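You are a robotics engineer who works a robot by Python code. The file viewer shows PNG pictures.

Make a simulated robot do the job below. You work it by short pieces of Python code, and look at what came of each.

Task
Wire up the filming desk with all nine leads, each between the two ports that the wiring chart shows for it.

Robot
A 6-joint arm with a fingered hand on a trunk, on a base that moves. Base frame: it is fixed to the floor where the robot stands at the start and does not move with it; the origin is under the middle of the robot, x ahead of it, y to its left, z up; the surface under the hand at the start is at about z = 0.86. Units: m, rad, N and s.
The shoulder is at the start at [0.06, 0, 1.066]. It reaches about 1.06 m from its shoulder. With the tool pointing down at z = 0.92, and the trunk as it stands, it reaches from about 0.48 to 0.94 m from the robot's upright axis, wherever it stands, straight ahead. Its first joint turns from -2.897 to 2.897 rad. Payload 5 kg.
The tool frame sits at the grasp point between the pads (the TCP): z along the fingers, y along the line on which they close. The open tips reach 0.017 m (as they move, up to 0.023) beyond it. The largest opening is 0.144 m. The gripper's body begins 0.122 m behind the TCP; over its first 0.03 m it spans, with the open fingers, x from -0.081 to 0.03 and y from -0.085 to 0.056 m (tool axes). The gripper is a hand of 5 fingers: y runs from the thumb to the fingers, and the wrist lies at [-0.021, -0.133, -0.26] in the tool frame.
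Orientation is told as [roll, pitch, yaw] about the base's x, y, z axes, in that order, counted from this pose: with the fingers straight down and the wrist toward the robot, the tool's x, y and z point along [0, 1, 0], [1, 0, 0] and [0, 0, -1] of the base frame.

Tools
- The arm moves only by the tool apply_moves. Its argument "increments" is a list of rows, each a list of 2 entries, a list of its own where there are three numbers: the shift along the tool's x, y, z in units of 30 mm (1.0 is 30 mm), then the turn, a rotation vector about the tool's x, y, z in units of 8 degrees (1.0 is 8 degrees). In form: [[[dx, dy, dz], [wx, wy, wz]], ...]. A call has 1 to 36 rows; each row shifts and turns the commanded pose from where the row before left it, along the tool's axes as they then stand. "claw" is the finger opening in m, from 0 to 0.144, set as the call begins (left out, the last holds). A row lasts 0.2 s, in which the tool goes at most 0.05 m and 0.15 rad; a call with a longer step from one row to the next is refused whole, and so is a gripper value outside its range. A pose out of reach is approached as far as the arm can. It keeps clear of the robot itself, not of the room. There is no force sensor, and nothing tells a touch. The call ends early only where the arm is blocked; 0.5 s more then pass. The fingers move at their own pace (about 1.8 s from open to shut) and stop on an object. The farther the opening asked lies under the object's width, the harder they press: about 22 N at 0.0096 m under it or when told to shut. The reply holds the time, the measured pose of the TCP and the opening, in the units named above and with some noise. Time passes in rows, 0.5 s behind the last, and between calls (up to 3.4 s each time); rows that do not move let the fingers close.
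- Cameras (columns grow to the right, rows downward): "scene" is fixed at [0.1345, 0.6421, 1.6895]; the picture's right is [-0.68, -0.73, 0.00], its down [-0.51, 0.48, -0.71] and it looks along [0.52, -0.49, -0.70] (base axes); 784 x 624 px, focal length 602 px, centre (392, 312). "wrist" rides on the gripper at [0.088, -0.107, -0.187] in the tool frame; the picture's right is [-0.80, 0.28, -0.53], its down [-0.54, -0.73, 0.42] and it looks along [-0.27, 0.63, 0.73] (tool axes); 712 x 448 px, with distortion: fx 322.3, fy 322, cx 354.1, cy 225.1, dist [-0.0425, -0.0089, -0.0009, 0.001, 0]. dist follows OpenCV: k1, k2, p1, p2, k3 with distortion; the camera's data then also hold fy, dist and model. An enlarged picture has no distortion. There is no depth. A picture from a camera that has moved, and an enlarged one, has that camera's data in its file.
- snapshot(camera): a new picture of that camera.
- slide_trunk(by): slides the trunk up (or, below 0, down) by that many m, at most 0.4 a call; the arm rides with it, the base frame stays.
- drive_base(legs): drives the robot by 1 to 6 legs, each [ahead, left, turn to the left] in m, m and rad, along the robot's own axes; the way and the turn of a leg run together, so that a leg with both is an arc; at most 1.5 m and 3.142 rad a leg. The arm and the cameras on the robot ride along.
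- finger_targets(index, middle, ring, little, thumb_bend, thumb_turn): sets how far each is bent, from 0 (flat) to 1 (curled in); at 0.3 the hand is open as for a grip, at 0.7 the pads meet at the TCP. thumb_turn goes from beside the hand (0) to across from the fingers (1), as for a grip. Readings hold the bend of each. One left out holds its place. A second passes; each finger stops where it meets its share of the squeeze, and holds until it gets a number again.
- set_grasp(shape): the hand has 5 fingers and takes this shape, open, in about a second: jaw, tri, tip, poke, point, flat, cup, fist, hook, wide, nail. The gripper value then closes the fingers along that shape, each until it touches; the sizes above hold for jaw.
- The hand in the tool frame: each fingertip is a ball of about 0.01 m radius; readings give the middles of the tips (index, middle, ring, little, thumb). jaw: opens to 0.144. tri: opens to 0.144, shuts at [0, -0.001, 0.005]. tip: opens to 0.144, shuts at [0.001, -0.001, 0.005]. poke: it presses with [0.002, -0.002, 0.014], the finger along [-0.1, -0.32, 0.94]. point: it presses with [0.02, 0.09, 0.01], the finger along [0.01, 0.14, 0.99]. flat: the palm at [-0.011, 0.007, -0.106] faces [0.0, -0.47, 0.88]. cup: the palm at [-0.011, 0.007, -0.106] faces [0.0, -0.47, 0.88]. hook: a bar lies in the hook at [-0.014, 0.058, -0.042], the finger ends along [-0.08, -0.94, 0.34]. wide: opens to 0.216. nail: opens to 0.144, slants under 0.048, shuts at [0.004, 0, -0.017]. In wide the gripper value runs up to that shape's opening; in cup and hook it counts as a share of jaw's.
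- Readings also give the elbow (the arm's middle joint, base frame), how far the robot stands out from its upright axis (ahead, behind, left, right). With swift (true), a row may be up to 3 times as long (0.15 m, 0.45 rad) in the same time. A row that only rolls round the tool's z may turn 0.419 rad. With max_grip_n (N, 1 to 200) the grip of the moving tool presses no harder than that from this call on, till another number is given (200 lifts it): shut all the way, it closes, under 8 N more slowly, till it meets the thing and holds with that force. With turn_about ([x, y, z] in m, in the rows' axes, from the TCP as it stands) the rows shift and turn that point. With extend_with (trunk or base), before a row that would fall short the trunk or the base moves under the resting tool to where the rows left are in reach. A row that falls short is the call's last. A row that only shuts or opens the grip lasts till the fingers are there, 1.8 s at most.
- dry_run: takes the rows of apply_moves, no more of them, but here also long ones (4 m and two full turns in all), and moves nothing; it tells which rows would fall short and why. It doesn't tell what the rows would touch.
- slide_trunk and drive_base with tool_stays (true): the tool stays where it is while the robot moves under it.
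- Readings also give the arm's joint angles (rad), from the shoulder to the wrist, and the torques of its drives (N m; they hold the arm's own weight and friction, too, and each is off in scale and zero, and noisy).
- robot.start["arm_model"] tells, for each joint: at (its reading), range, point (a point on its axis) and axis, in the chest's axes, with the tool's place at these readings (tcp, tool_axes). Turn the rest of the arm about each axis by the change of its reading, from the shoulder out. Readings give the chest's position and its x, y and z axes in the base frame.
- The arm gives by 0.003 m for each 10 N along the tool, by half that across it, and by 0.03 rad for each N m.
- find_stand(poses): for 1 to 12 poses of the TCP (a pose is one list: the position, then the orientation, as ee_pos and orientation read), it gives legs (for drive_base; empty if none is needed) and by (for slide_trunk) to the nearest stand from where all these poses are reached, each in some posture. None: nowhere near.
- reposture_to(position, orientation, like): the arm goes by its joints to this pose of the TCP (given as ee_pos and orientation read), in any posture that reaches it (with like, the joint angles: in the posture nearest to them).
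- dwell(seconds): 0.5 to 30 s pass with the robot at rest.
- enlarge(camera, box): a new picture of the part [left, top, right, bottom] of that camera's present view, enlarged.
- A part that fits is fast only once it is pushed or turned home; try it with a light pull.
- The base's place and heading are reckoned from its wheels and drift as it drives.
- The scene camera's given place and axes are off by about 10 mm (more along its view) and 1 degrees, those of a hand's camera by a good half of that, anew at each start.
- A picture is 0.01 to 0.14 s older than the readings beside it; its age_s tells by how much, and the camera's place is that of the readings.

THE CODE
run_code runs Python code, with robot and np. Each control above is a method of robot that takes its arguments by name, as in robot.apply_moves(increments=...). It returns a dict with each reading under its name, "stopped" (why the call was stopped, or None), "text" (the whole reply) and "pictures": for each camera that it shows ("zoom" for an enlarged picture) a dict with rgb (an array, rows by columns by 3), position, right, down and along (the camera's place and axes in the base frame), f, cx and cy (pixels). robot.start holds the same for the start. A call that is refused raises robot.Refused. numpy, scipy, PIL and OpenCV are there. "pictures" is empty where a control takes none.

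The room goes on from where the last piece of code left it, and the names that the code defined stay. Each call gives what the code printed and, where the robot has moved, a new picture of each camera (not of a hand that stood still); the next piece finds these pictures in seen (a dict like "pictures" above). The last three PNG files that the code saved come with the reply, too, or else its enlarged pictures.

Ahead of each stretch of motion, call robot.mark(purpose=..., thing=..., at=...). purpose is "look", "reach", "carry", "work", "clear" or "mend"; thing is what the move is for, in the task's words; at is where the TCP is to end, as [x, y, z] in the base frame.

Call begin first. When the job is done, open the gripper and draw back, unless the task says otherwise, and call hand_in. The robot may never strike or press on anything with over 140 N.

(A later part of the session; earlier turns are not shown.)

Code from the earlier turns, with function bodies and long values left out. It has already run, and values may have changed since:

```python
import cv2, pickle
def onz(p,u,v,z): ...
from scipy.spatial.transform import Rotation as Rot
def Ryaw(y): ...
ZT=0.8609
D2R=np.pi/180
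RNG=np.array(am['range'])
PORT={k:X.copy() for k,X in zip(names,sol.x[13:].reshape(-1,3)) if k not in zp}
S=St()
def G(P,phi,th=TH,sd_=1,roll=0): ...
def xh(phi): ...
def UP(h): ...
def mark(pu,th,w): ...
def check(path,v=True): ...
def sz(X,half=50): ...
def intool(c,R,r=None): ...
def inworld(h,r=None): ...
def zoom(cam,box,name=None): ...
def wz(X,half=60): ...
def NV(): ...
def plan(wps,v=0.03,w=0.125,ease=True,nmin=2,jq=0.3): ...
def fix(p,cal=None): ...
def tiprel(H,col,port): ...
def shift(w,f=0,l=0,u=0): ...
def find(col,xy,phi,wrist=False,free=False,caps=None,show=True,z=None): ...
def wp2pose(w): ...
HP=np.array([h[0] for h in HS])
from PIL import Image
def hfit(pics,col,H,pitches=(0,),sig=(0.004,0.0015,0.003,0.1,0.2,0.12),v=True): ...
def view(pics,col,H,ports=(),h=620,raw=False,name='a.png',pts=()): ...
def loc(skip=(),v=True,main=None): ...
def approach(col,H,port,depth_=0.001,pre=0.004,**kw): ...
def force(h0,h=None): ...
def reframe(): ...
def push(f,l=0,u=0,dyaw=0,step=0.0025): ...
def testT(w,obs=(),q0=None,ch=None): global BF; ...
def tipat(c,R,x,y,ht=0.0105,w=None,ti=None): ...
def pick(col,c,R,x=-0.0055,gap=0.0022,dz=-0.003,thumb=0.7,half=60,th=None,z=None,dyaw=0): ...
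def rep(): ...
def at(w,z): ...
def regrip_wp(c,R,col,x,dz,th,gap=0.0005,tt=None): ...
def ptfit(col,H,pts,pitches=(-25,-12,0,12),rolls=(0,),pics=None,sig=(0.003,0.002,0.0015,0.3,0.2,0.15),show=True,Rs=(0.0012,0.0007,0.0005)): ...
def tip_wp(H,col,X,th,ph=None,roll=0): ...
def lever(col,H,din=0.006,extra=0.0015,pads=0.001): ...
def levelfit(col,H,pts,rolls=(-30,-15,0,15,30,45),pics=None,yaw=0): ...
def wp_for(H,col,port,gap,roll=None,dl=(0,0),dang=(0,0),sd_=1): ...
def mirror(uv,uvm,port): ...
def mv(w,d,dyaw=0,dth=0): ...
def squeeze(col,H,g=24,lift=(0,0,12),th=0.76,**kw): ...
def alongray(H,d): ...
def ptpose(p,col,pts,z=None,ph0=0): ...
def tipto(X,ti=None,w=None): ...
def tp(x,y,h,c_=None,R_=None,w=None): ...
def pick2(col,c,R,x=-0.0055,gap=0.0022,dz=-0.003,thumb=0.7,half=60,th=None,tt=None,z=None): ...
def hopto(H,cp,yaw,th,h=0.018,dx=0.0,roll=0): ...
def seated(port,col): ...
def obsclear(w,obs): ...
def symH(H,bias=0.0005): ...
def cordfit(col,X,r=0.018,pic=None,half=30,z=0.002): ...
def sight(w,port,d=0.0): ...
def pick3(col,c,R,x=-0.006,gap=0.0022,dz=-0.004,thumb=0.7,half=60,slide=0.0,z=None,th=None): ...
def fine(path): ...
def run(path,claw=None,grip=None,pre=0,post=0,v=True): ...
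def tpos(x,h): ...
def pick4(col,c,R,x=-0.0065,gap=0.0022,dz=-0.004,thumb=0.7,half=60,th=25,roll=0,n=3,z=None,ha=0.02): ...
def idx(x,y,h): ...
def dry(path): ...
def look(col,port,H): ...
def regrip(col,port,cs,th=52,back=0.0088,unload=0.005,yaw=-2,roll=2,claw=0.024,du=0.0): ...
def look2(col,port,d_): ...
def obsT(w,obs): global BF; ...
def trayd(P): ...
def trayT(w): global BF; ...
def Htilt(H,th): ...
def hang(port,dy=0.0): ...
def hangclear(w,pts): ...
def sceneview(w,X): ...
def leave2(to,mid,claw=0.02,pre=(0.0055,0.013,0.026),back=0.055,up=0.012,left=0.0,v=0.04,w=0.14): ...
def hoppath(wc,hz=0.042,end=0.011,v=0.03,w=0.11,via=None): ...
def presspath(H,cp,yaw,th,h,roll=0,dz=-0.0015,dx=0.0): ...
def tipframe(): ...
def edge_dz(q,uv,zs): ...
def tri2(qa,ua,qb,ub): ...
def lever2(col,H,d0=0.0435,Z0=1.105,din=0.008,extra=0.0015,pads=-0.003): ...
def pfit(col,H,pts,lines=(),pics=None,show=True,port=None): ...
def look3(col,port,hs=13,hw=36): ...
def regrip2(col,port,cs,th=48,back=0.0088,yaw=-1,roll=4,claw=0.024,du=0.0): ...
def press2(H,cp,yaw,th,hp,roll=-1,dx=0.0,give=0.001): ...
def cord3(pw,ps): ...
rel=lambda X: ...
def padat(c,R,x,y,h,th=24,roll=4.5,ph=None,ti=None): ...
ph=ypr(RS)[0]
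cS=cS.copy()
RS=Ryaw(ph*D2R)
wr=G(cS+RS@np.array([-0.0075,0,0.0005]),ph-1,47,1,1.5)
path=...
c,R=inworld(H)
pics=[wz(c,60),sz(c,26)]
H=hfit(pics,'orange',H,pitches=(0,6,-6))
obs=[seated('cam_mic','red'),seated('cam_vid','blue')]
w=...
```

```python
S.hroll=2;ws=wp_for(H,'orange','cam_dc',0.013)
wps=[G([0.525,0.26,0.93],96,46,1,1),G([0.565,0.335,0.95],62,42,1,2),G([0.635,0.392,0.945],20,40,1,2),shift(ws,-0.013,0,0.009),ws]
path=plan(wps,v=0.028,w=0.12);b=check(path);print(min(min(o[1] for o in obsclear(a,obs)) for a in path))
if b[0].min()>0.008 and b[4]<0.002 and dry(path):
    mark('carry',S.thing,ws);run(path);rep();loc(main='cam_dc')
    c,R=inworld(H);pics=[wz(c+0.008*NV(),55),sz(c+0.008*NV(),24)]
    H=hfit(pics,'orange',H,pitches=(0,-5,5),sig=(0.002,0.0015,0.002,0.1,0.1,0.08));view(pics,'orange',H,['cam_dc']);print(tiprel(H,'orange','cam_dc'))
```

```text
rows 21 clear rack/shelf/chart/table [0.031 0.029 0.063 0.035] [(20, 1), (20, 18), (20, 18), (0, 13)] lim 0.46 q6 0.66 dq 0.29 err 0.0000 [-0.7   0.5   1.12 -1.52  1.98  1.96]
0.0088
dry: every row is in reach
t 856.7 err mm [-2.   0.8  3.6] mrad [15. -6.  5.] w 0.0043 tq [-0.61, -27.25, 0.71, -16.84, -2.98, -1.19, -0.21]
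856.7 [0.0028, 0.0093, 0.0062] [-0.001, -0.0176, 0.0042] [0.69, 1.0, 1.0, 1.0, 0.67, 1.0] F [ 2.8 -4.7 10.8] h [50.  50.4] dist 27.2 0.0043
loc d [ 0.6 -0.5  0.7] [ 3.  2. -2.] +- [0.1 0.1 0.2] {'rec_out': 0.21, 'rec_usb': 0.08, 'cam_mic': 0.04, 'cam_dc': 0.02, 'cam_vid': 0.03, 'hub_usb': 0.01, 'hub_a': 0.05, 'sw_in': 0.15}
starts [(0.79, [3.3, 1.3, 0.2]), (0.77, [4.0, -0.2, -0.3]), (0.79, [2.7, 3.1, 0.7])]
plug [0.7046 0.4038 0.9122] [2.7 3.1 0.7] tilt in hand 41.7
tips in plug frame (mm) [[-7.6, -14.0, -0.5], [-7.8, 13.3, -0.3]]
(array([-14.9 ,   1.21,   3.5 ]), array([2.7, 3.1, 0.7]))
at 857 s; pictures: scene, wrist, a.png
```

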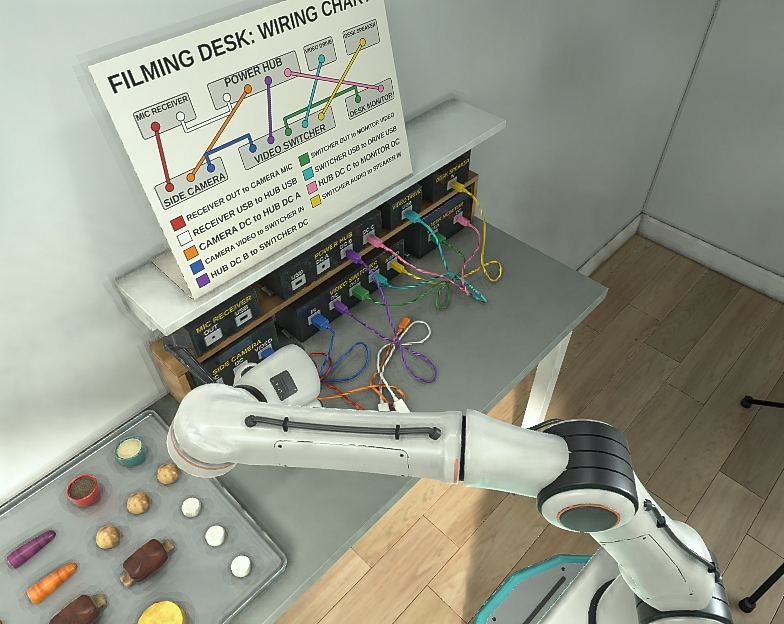

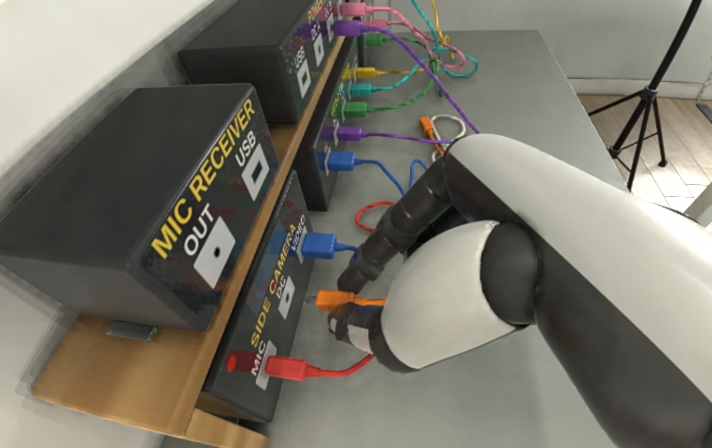

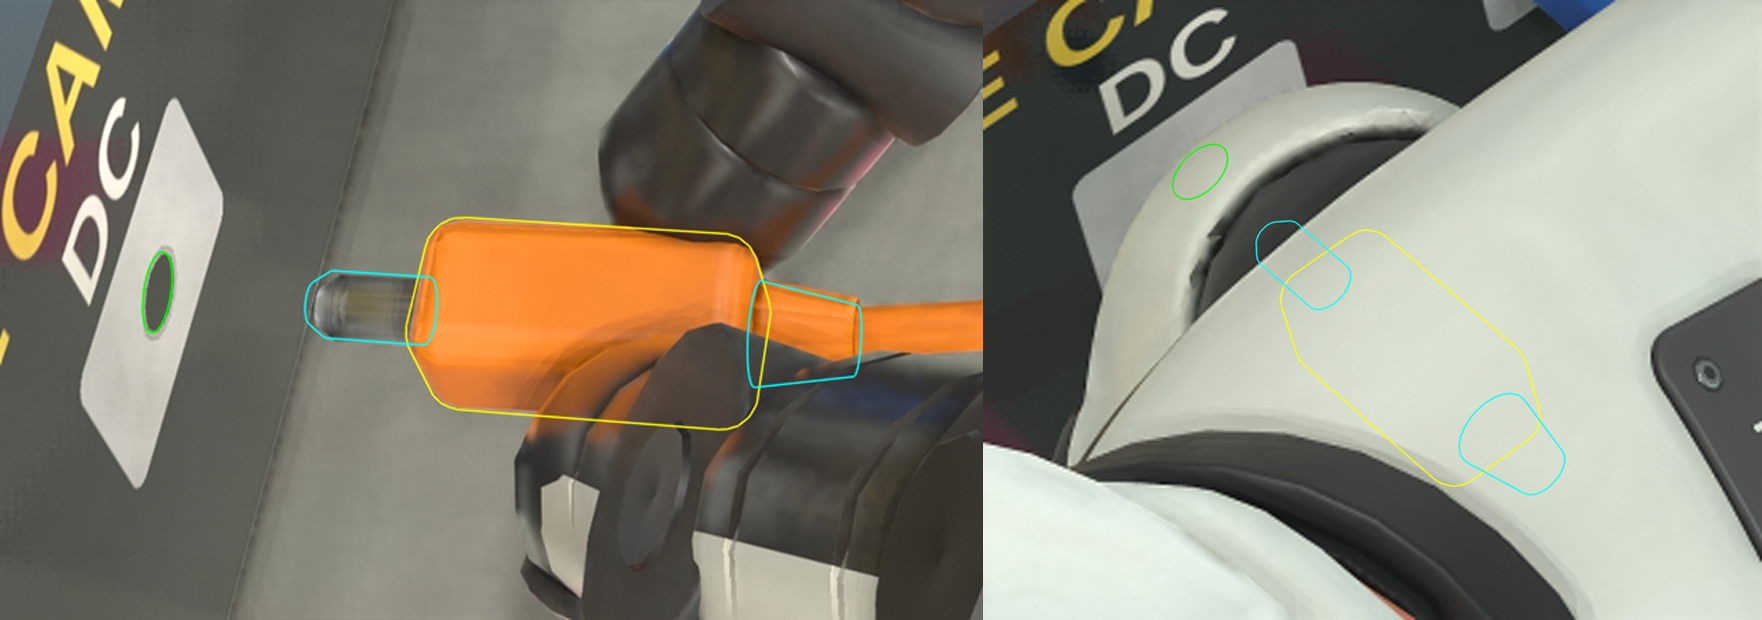

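```python
H=hfit(pics[:1],'orange',intool(c,R),pitches=(1.5,),sig=(0.002,0.0015,0.0006,0.1,0.02,0.08));print(tiprel(H,'orange','cam_dc'))
mark('work',S.thing,wp_for(H,'orange','cam_dc',-0.01));S.roll=0;reframe()
approach('orange',H,'cam_dc',-0.0015);h1=S.last;loc(main='cam_dc')
X=PORT['cam_dc']-0.010*NV();pics=[wz(X,36),sz(X,20)];view(pics,'orange',H,['cam_dc']);print(tiprel(H,'orange','cam_dc'));rep()
```

```text
starts [(0.79, [3.4, 1.2, 0.6])]
plug [0.7047 0.4035 0.9117] [3.4 1.2 0.6] tilt in hand 39.8
tips in plug frame (mm) [[-7.8, -13.6, 0.2], [-7.7, 13.6, 0.4]]
(array([-14.81,   1.29,   3.83]), array([3.4, 1.2, 0.6]))
rows 4 clear rack/shelf/chart/table [0.019 0.017 0.054 0.044] [(3, 1), (3, 18), (3, 18), (1, 2)] lim 0.90 q6 1.96 dq 0.04 err 0.0000 [-0.69  0.53  1.09 -1.5   1.96  2.  ]
t 858.9 err mm [-2.2  1.6  4.8] mrad [14. -2. 10.] w 0.0043 tq [-0.13, -27.43, 0.51, -16.21, -3.04, -1.08, -0.33]
loc d [-0.2 -1.4  1.1] [ 3.  3. -3.] +- [0.1 0.1 0.2] {'rec_out': 0.02, 'rec_usb': 0.02, 'cam_mic': 0.04, 'cam_dc': 0.01, 'cam_vid': 0.06, 'hub_usb': 0.01, 'hub_a': 0.06, 'sw_in': 0.07}
(array([-2.55,  0.09,  1.44]), array([2.6, 0.3, 1.4]))
858.9 [0.0028, 0.0093, 0.0062] [-0.001, -0.0176, 0.0042] [0.69, 1.0, 1.0, 1.0, 0.67, 1.0] F [ 2.5 -5.5 10.4] h [47.6 48.5] dist 27.2 0.0043
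at 859 s; pictures: scene, wrist, a.png
```

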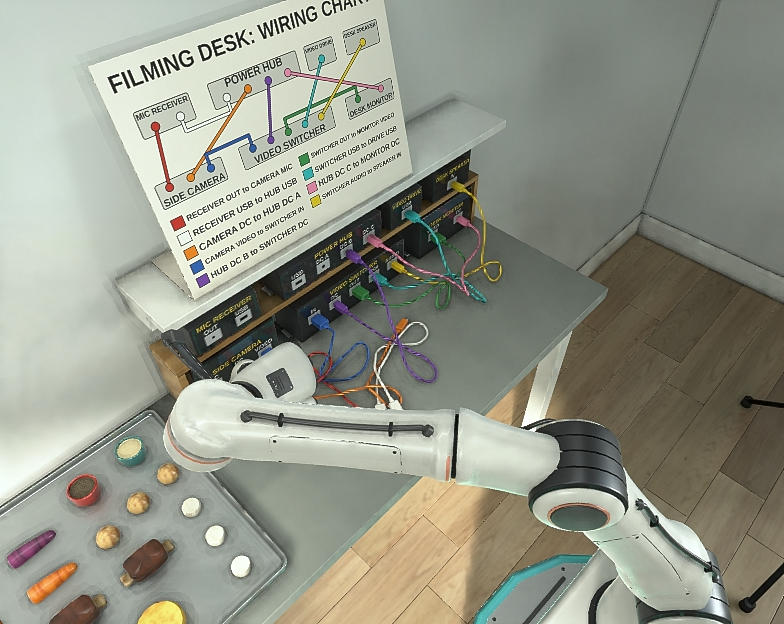

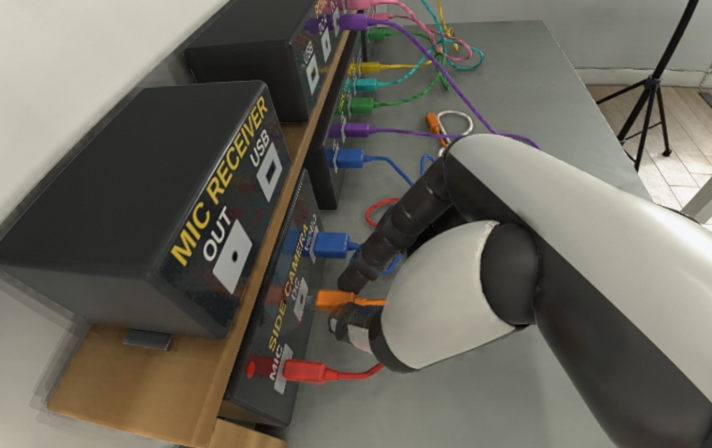

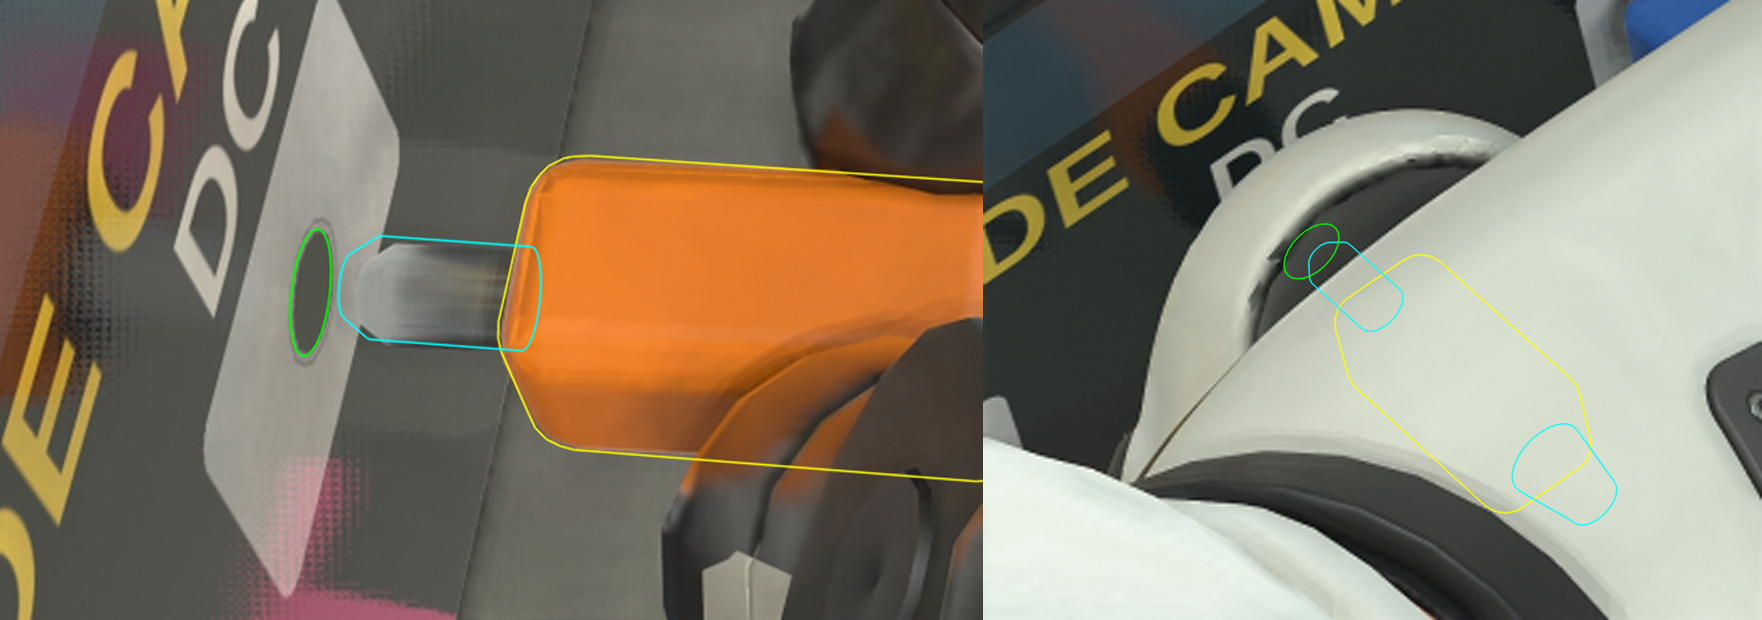

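```python
run([shift(S.w,0.0008,-0.0002,-0.0015)],v=False);push(0.008);rep();Hs=look2('orange','cam_dc',0.004)
```

```text
t 861.1 err mm [-5.1  0.9  4.7] mrad [16. -2.  8.] w 0.0025 tq [1.3, -27.1, 0.68, -17.31, -3.54, -2.15, -0.24]
force F,L,U [ 5.3  0.4 -0.1] [ 0.5 -0.2  0.2 -0.4  0.1 -0.  -0.1]
861.1 [0.0056, 0.0115, 0.0067] [-0.0016, -0.0159, 0.004] [0.67, 1.0, 1.0, 1.0, 0.68, 1.0] F [ 7.7 -5.2 10.2] h [46.2 45.5] dist 28.5 0.0025
tips in plug frame (mm) [[-6.3, -16.8, 1.0], [-9.2, 11.5, 0.4]]
at 861 s; pictures: scene, wrist, a.png, b.png
```

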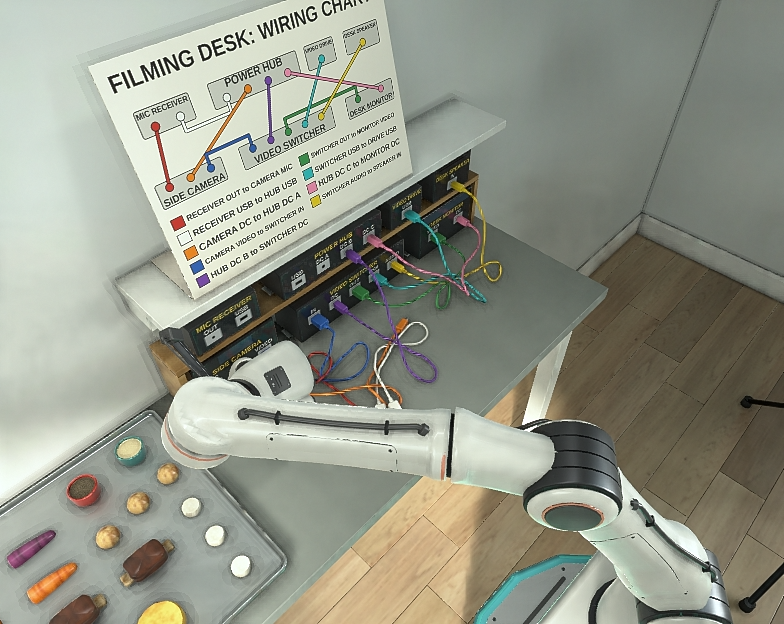

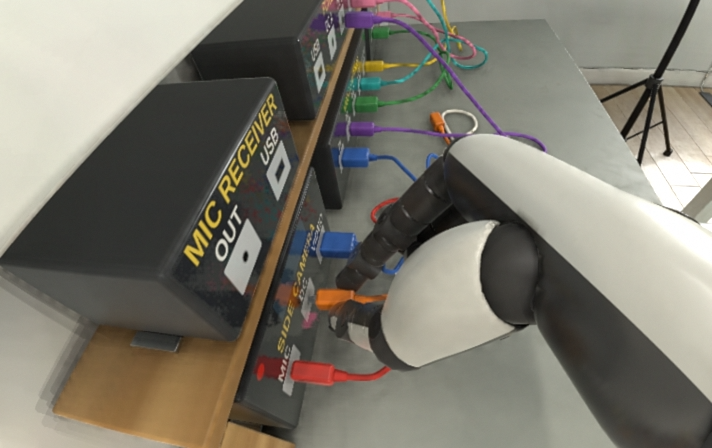

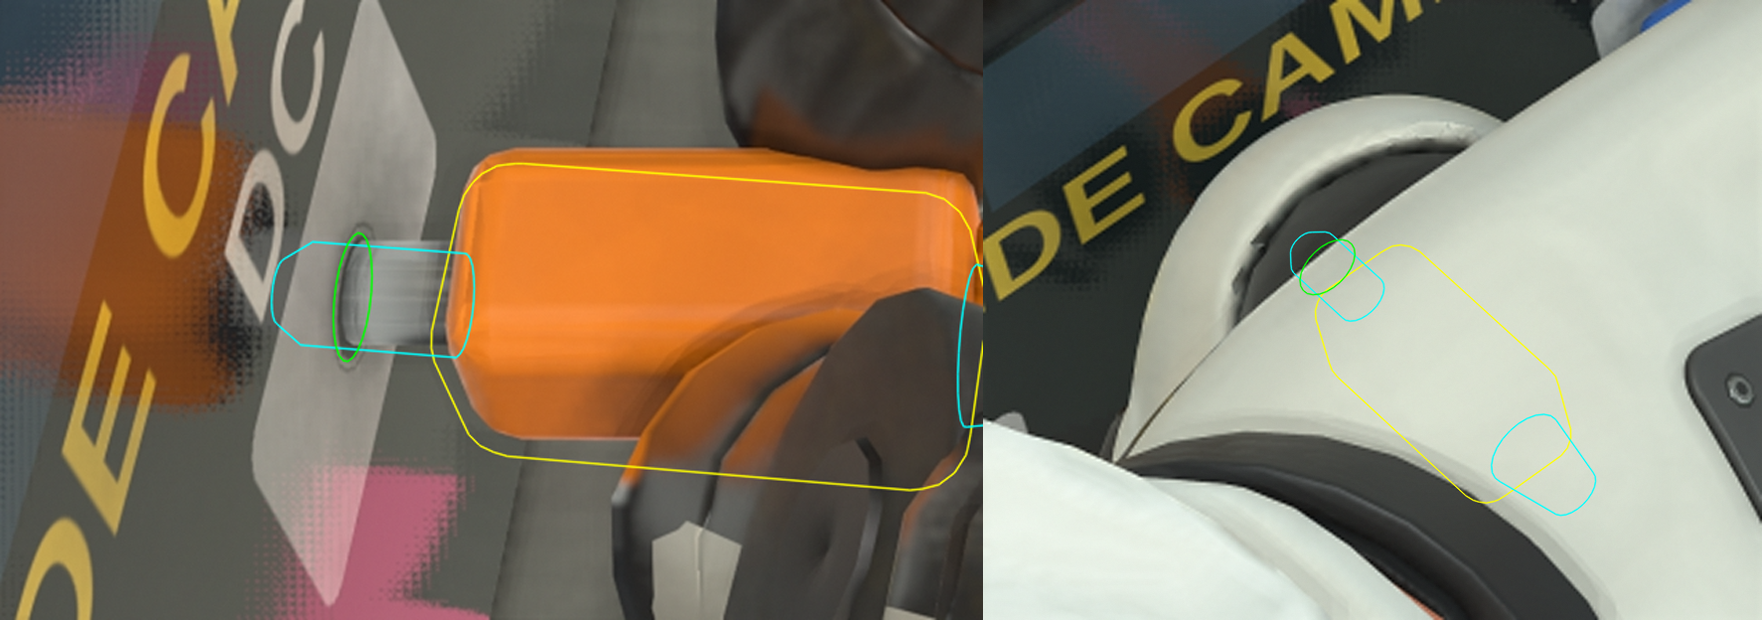

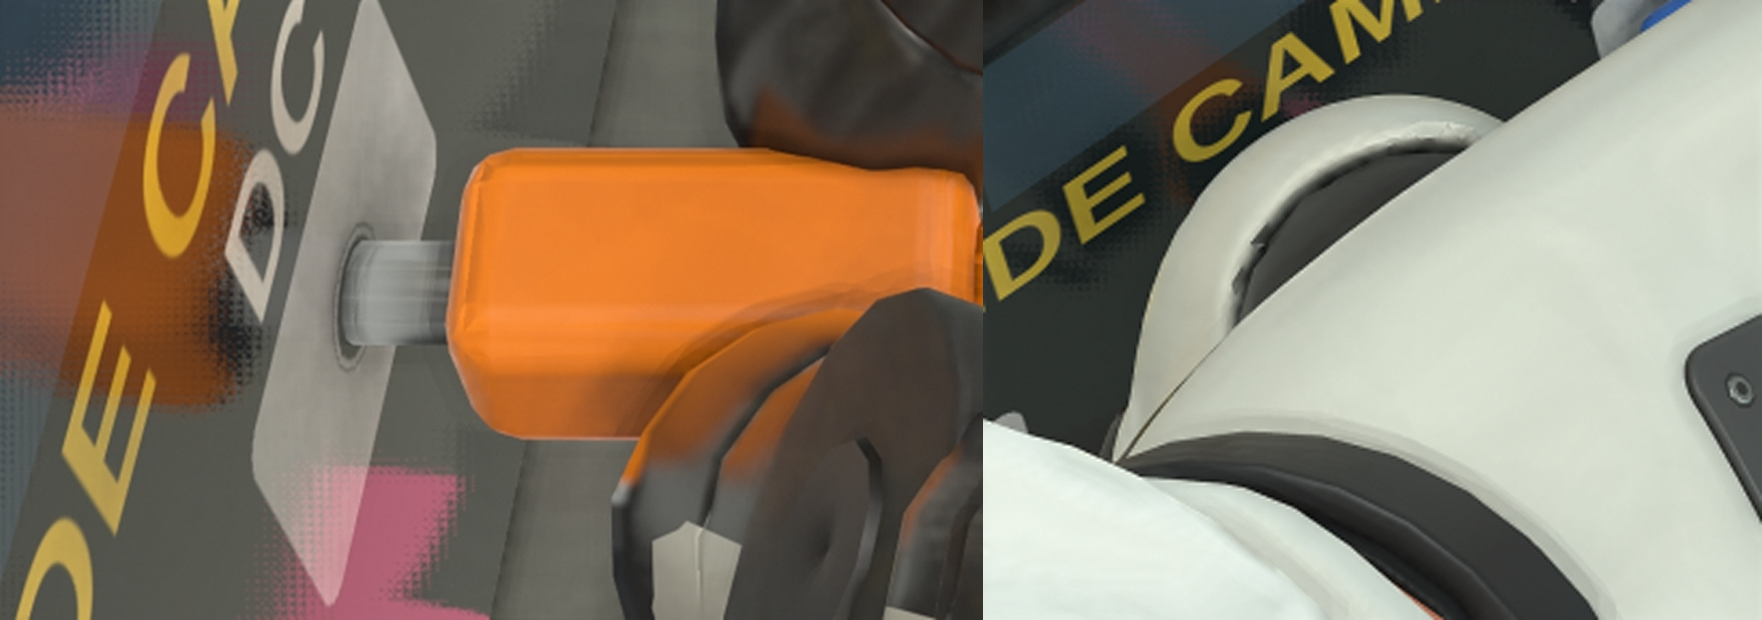

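```python
w=shift(S.w,0,0.0018,0);w[3]-=2;run([w],grip=30,v=False)
push(0.006,l=0.0008,dyaw=-3);rep();Hs=look('orange','cam_dc',H)
```

```text
t 862.8 err mm [-4.9  0.7  4.8] mrad [13. -5.  7.] w 0.0027 tq [1.13, -27.83, 0.89, -17.15, -3.48, -2.45, -0.12]
force F,L,U [6.3 1.1 0.2] [ 0.6 -0.9  0.4  0.   0.2 -0.1  0. ]
862.8 [0.0045, 0.0108, 0.0064] [-0.0012, -0.0158, 0.0031] [0.67, 1.0, 1.0, 1.0, 0.67, 1.0] F [ 7.3 -4.7 11. ] h [45.9 46.5] dist 27.4 0.0027
in by 9.5 of 10.0 L,U [-0.41  0.13] yaw -1.2 pitch -0.3 roll 0.3 score 0.49 lag [-5.  -0.1  5.8]
tips in plug frame (mm) [[-7.5, -13.7, 0.8], [-7.9, 13.7, 1.3]]
at 863 s; pictures: scene, wrist, a.png
```

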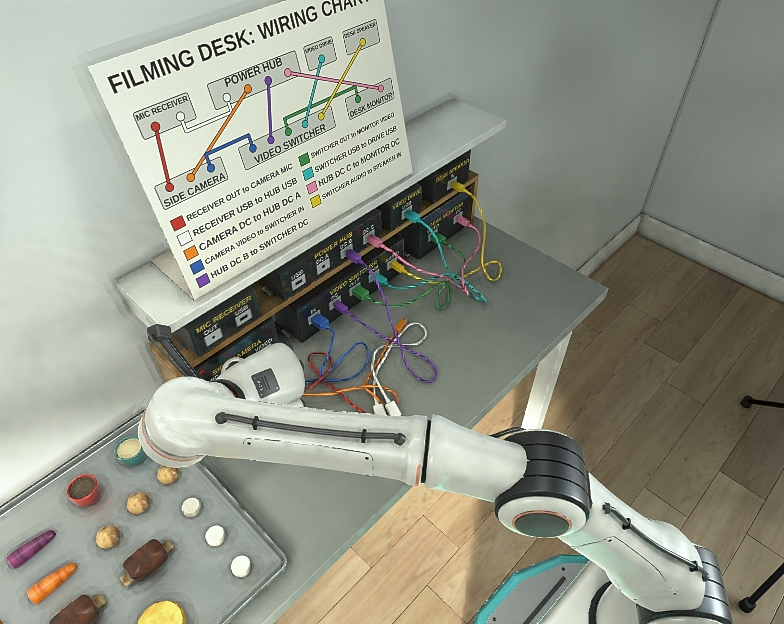

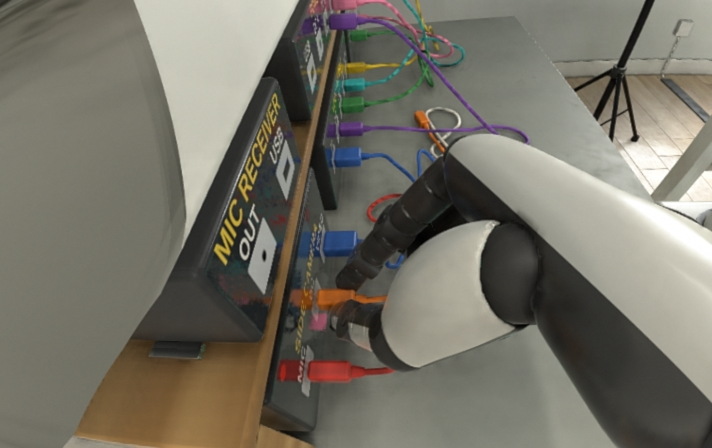

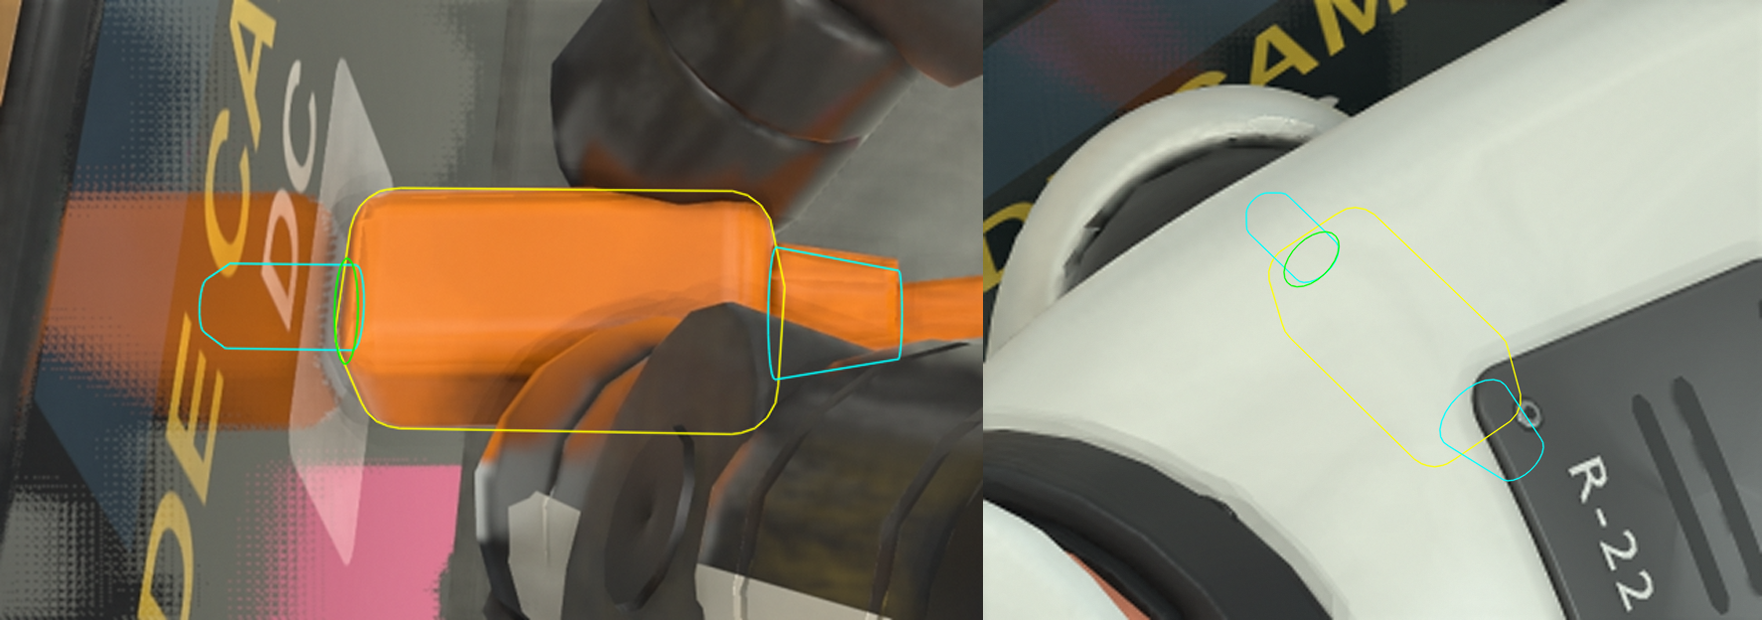

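```python
check([S.w]);w=shift(S.w,0.0035);w[3]+=2.5;w[4]+=1.0;check([w])
run([(S.w+w)/2,w]);print(force(h1));Hs=look('orange','cam_dc',H)
push(-0.0105,step=0.005);Hs=look('orange','cam_dc',H)
```

```text
rows 1 clear rack/shelf/chart/table [ 0.003 -0.     0.049  0.043] [(0, 1), (0, 18), (0, 18), (0, 2)] lim 0.74 q6 2.12 dq 0.04 err 0.0000 [-0.68  0.66  0.89 -1.59  2.12  1.91]
rows 1 clear rack/shelf/chart/table [0.    0.001 0.049 0.041] [(0, 1), (0, 18), (0, 18), (0, 13)] lim 0.84 q6 2.02 dq 0.08 err 0.0000 [-0.68  0.62  0.96 -1.55  2.02  1.97]
t 863.8 err mm [-5.6  1.   5.4] mrad [20. -3.  6.] w 0.0026 tq [0.08, -26.66, 0.44, -17.06, -3.41, -3.39, -0.13]
(array([10.6,  3.8, -0.9]), array([ 0.3, -1.1, -0.1,  0.5,  0.1, -0.1,  0. ]))
in by 9.9 of 10.0 L,U [-0.67  0.17] yaw -2.8 pitch -0.5 roll 3.4 score 0.61 lag [-6.3  0.5  7.3]
tips in plug frame (mm) [[-7.0, -14.9, 0.4], [-7.3, 14.0, 0.3]]
t 864.8 err mm [0.8 1.6 3.5] mrad [ 18. -10.  12.] w 0.0035 tq [-1.13, -28.94, 0.98, -14.58, -1.95, 0.88, -0.52]
force F,L,U [-9.6 -1.4 -0.1] [ 0.3 -0.6  0.5  0.1  0.1 -0.   0.1]
in by 9.3 of 10.0 L,U [-0.48  0.18] yaw -4.5 pitch -1.5 roll 4.4 score 0.62 lag [1.3 0.6 4.9]
tips in plug frame (mm) [[-9.1, -13.4, 0.2], [-6.8, 13.4, 0.1]]
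at 865 s; pictures: scene, wrist, a.png
```

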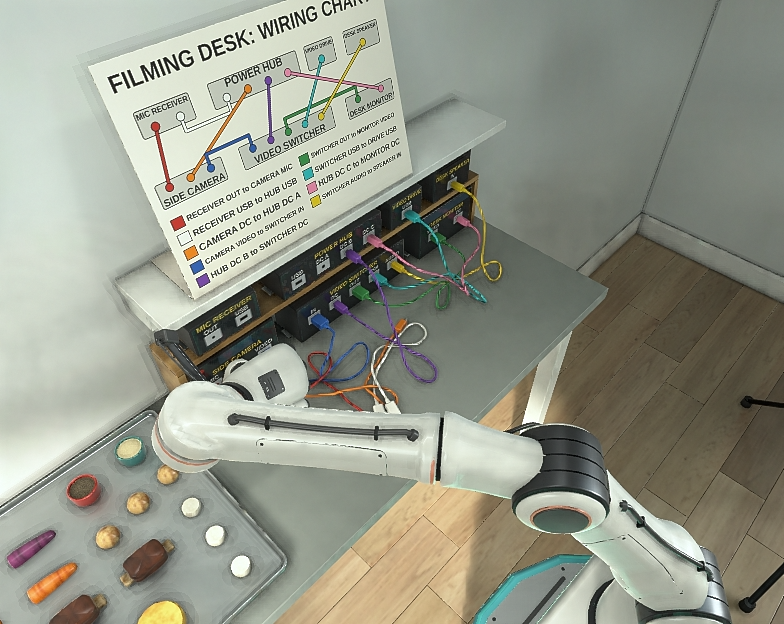

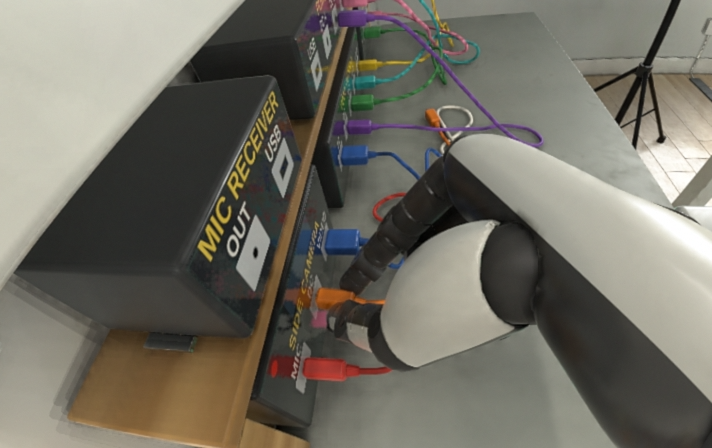

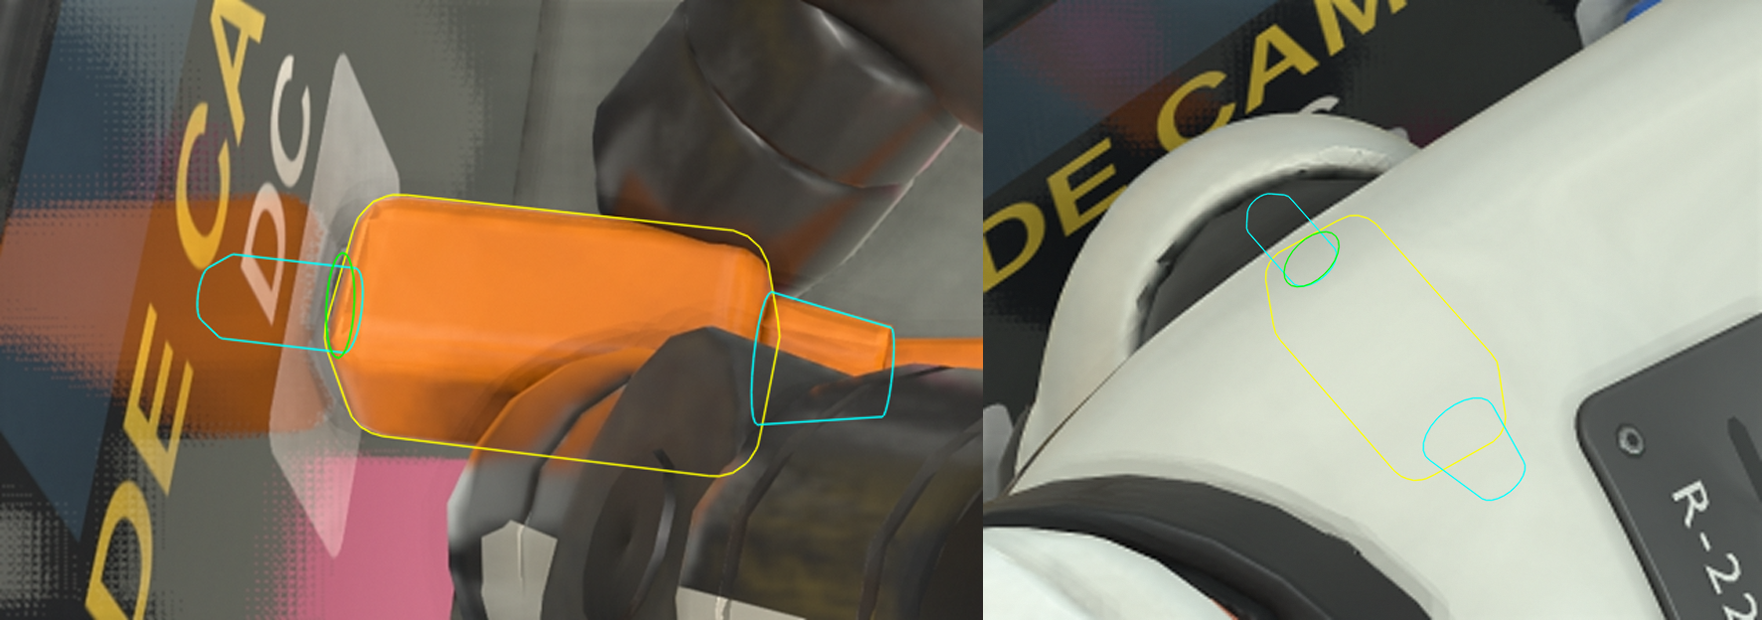

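```python
push(0.0085,l=-0.0016);Hs=look('orange','cam_dc',H)
p=zoom('scene',[330,290,470,430]);Image.fromarray(cv2.resize(p['rgb'],None,fx=1.6,fy=1.6,interpolation=cv2.INTER_CUBIC)).save('b.png')
```

```text
t 866.0 err mm [-5.8  1.   6. ] mrad [21. -4. 11.] w 0.0035 tq [3.64, -26.9, 0.86, -16.77, -4.24, -2.23, -0.02]
force F,L,U [ 7.1 -3.  -0.3] [ 0.1 -0.1  0.4 -0.1  0.  -0.   0. ]
in by 9.2 of 10.0 L,U [-0.45  0.23] yaw -3.1 pitch -1.4 roll 4.9 score 0.64 lag [-5.9  1.4  5.5]
tips in plug frame (mm) [[-7.9, -15.3, 1.0], [-7.1, 13.2, 0.1]]
at 866 s; pictures: scene, wrist, a.png, b.png
```

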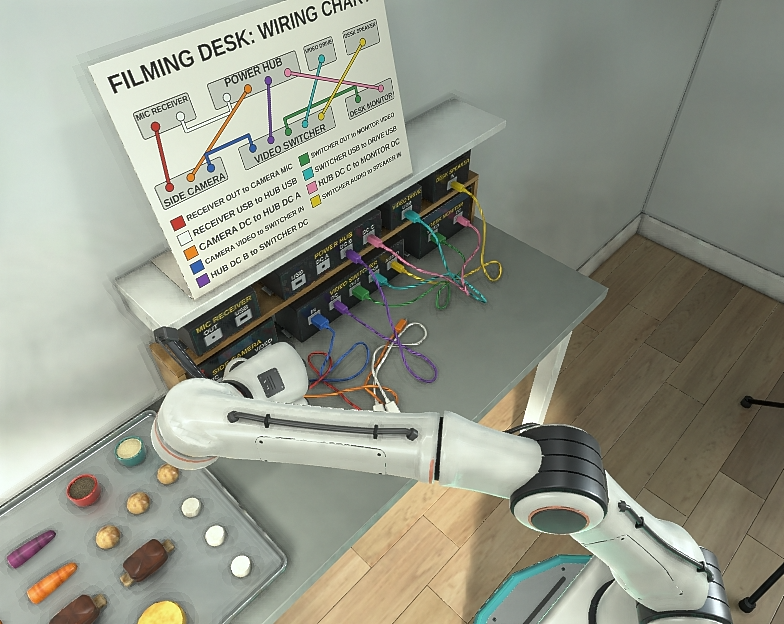

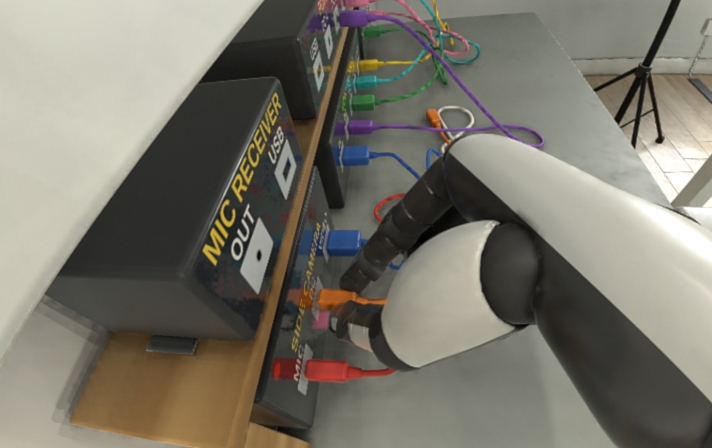

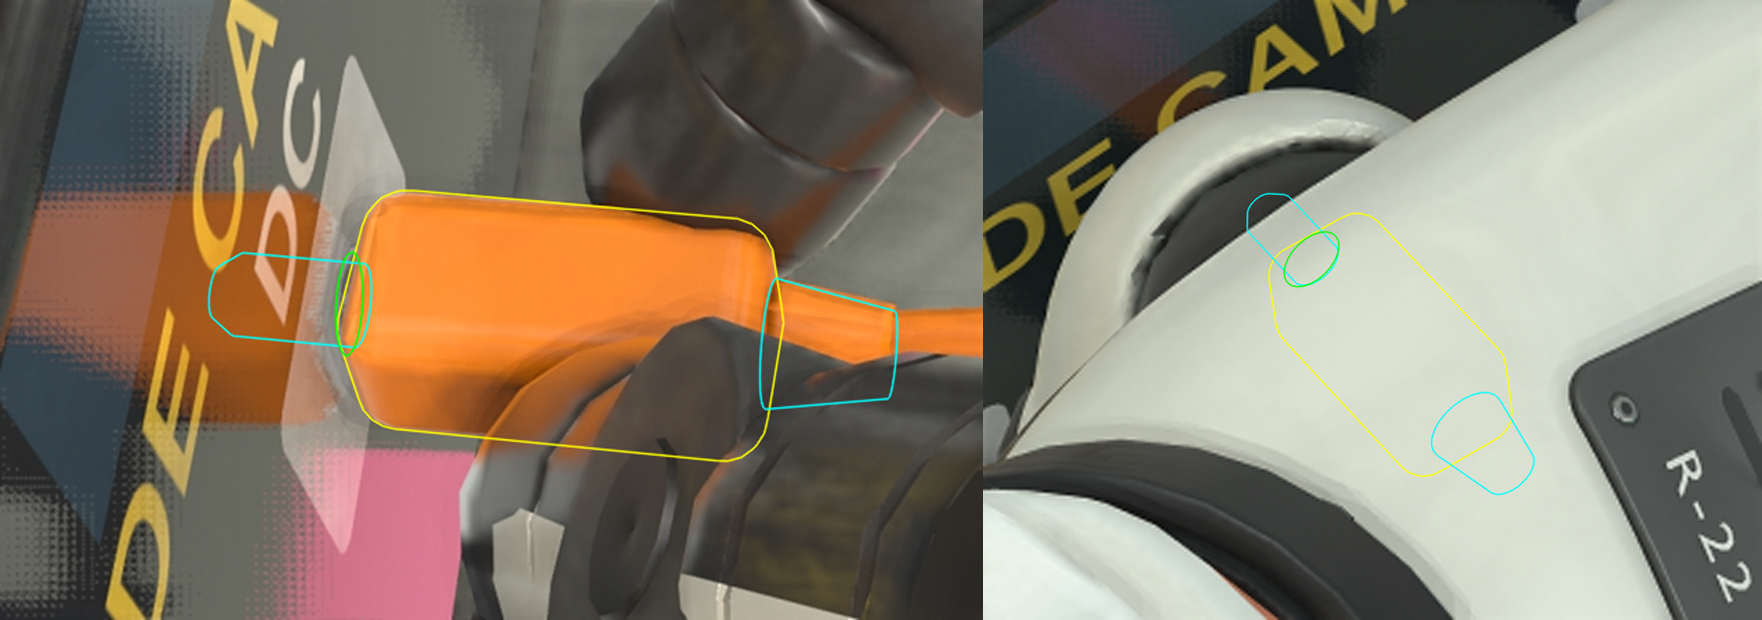

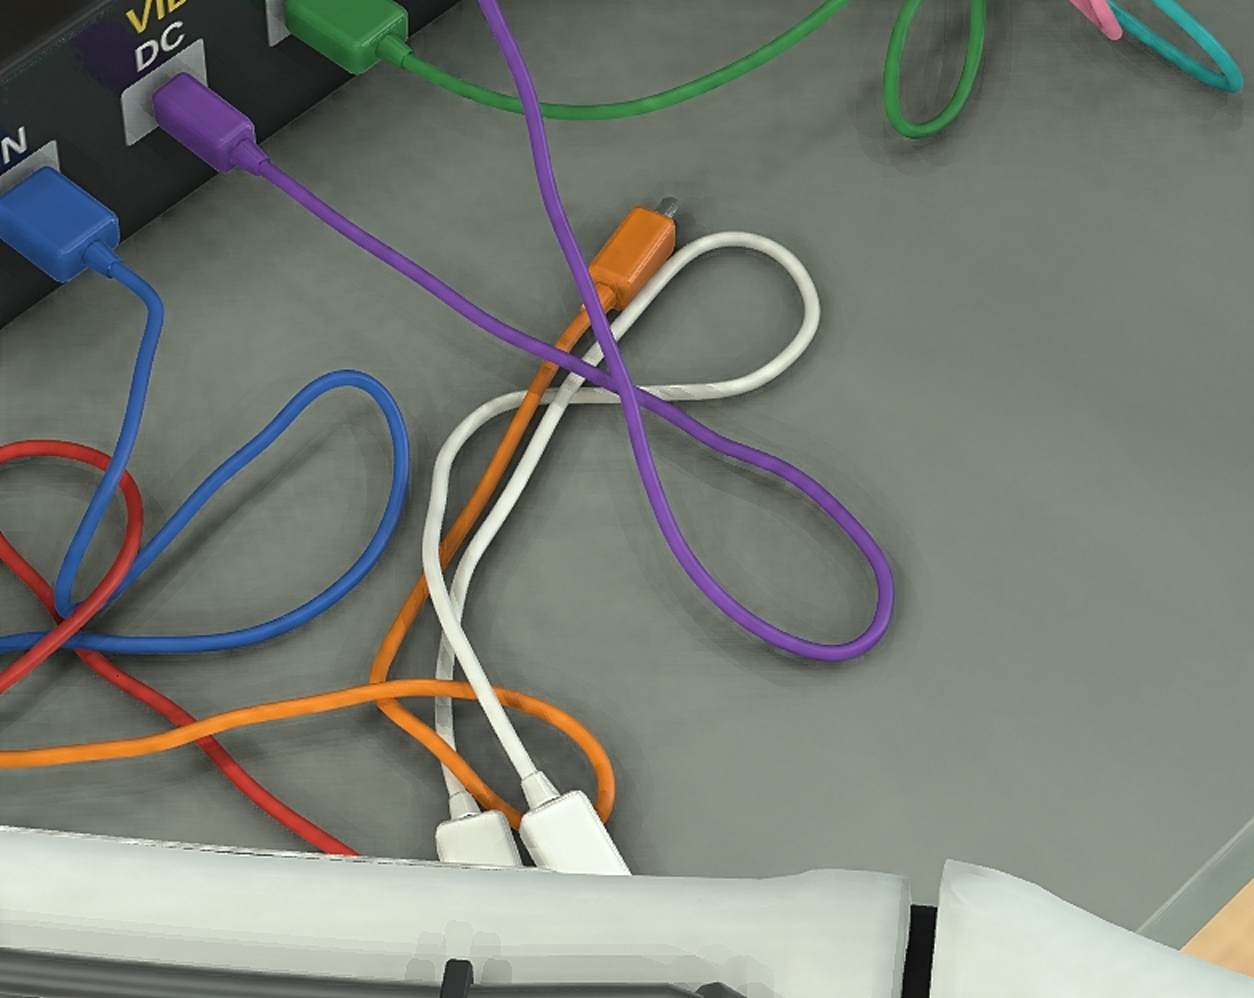

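```python
push(0.002,l=-0.0016);Hs=look('orange','cam_dc',H)
X=onz(fix(seen['scene']),401,327,ZT+0.0066);cO1,RO1=find('orange',X[:2],-65,show=False);Image.fromarray(np.hstack(S.ims)).save('b.png')
print(RNG)
for ph in(-30,-50,-65,-80):
  for th,roll in((24,4),(15,4)):
    q=testT(G(np.r_[cO1[:2],ZT+0.0105],ph,th,1,roll),q0=np.array([-0.3,0.3,0,1.4,-0.8,1.6,2.4]))
```

```text
t 866.3 err mm [-7.5  3.1  4.7] mrad [21. -4. 11.] w 0.0035 tq [5.03, -26.75, 0.86, -16.6, -4.44, -2.7, 0.06]
force F,L,U [ 9.9 -3.6 -1.2] [ 0.4 -0.7  0.4  0.1  0.1 -0.   0. ]
in by 9.3 of 10.0 L,U [-0.41  0.16] yaw -2.3 pitch -0.8 roll 3.2 score 0.65 lag [-7.2  2.6  5.9]
tips in plug frame (mm) [[-7.5, -15.3, 0.6], [-7.3, 13.2, -0.6]]
orange [0.6546 0.1235 0.8678] [-73.4   0.1   0. ] d 0.101
[[-2.8623  2.8623]
 [-1.4661  2.0595]
 [ 0.      0.    ]
 [ 0.0349  2.5656]
 [-2.8623  2.8623]
 [-2.8623  2.8623]
 [-3.002   3.002 ]]
[-30.  24.   1.   4.] clear [0.069 0.023 0.031 0.005] [ 5 18 18  2] q [-0.1   0.23  1.42 -0.96  1.86  2.04] e 0.000 obs []
[-30.  15.   1.   4.] clear [ 0.048 -0.01   0.001  0.007] [18 18 18  2] q [-0.06  0.34  1.25 -1.    2.1   1.79] e 0.000 obs []
[-50.  24.   1.   4.] clear [0.061 0.028 0.036 0.005] [ 5 18 18  2] q [-0.13  0.33  1.28 -1.04  2.09  2.25] e 0.000 obs []
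[-50.  15.   1.   4.] clear [0.058 0.004 0.014 0.007] [ 5 18 18  2] q [-0.07  0.41  1.14 -1.06  2.29  2.02] e 0.000 obs []
[-65.  24.   1.   4.] clear [0.057 0.006 0.017 0.005] [ 5 66 51  2] q [-0.14  0.42  1.16 -1.1   2.27  2.39] e 0.000 obs []
[-65.  15.   1.   4.] clear [ 0.053 -0.009 -0.001  0.007] [52 67 66  2] q [-0.07  0.47  1.05 -1.09  2.43  2.18] e 0.000 obs []
[-80.  24.   1.   4.] clear [ 0.036 -0.01  -0.009  0.005] [52 36 50  2] q [-0.13  0.52  1.01 -1.17  2.47  2.5 ] e 0.000 obs []
[-80.  15.   1.   4.] clear [ 0.041 -0.01  -0.01   0.007] [53 52 50  2] q [-0.06  0.53  0.96 -1.11  2.56  2.35] e 0.000 obs []
at 866 s; pictures: scene, wrist, a.png, b.png
```

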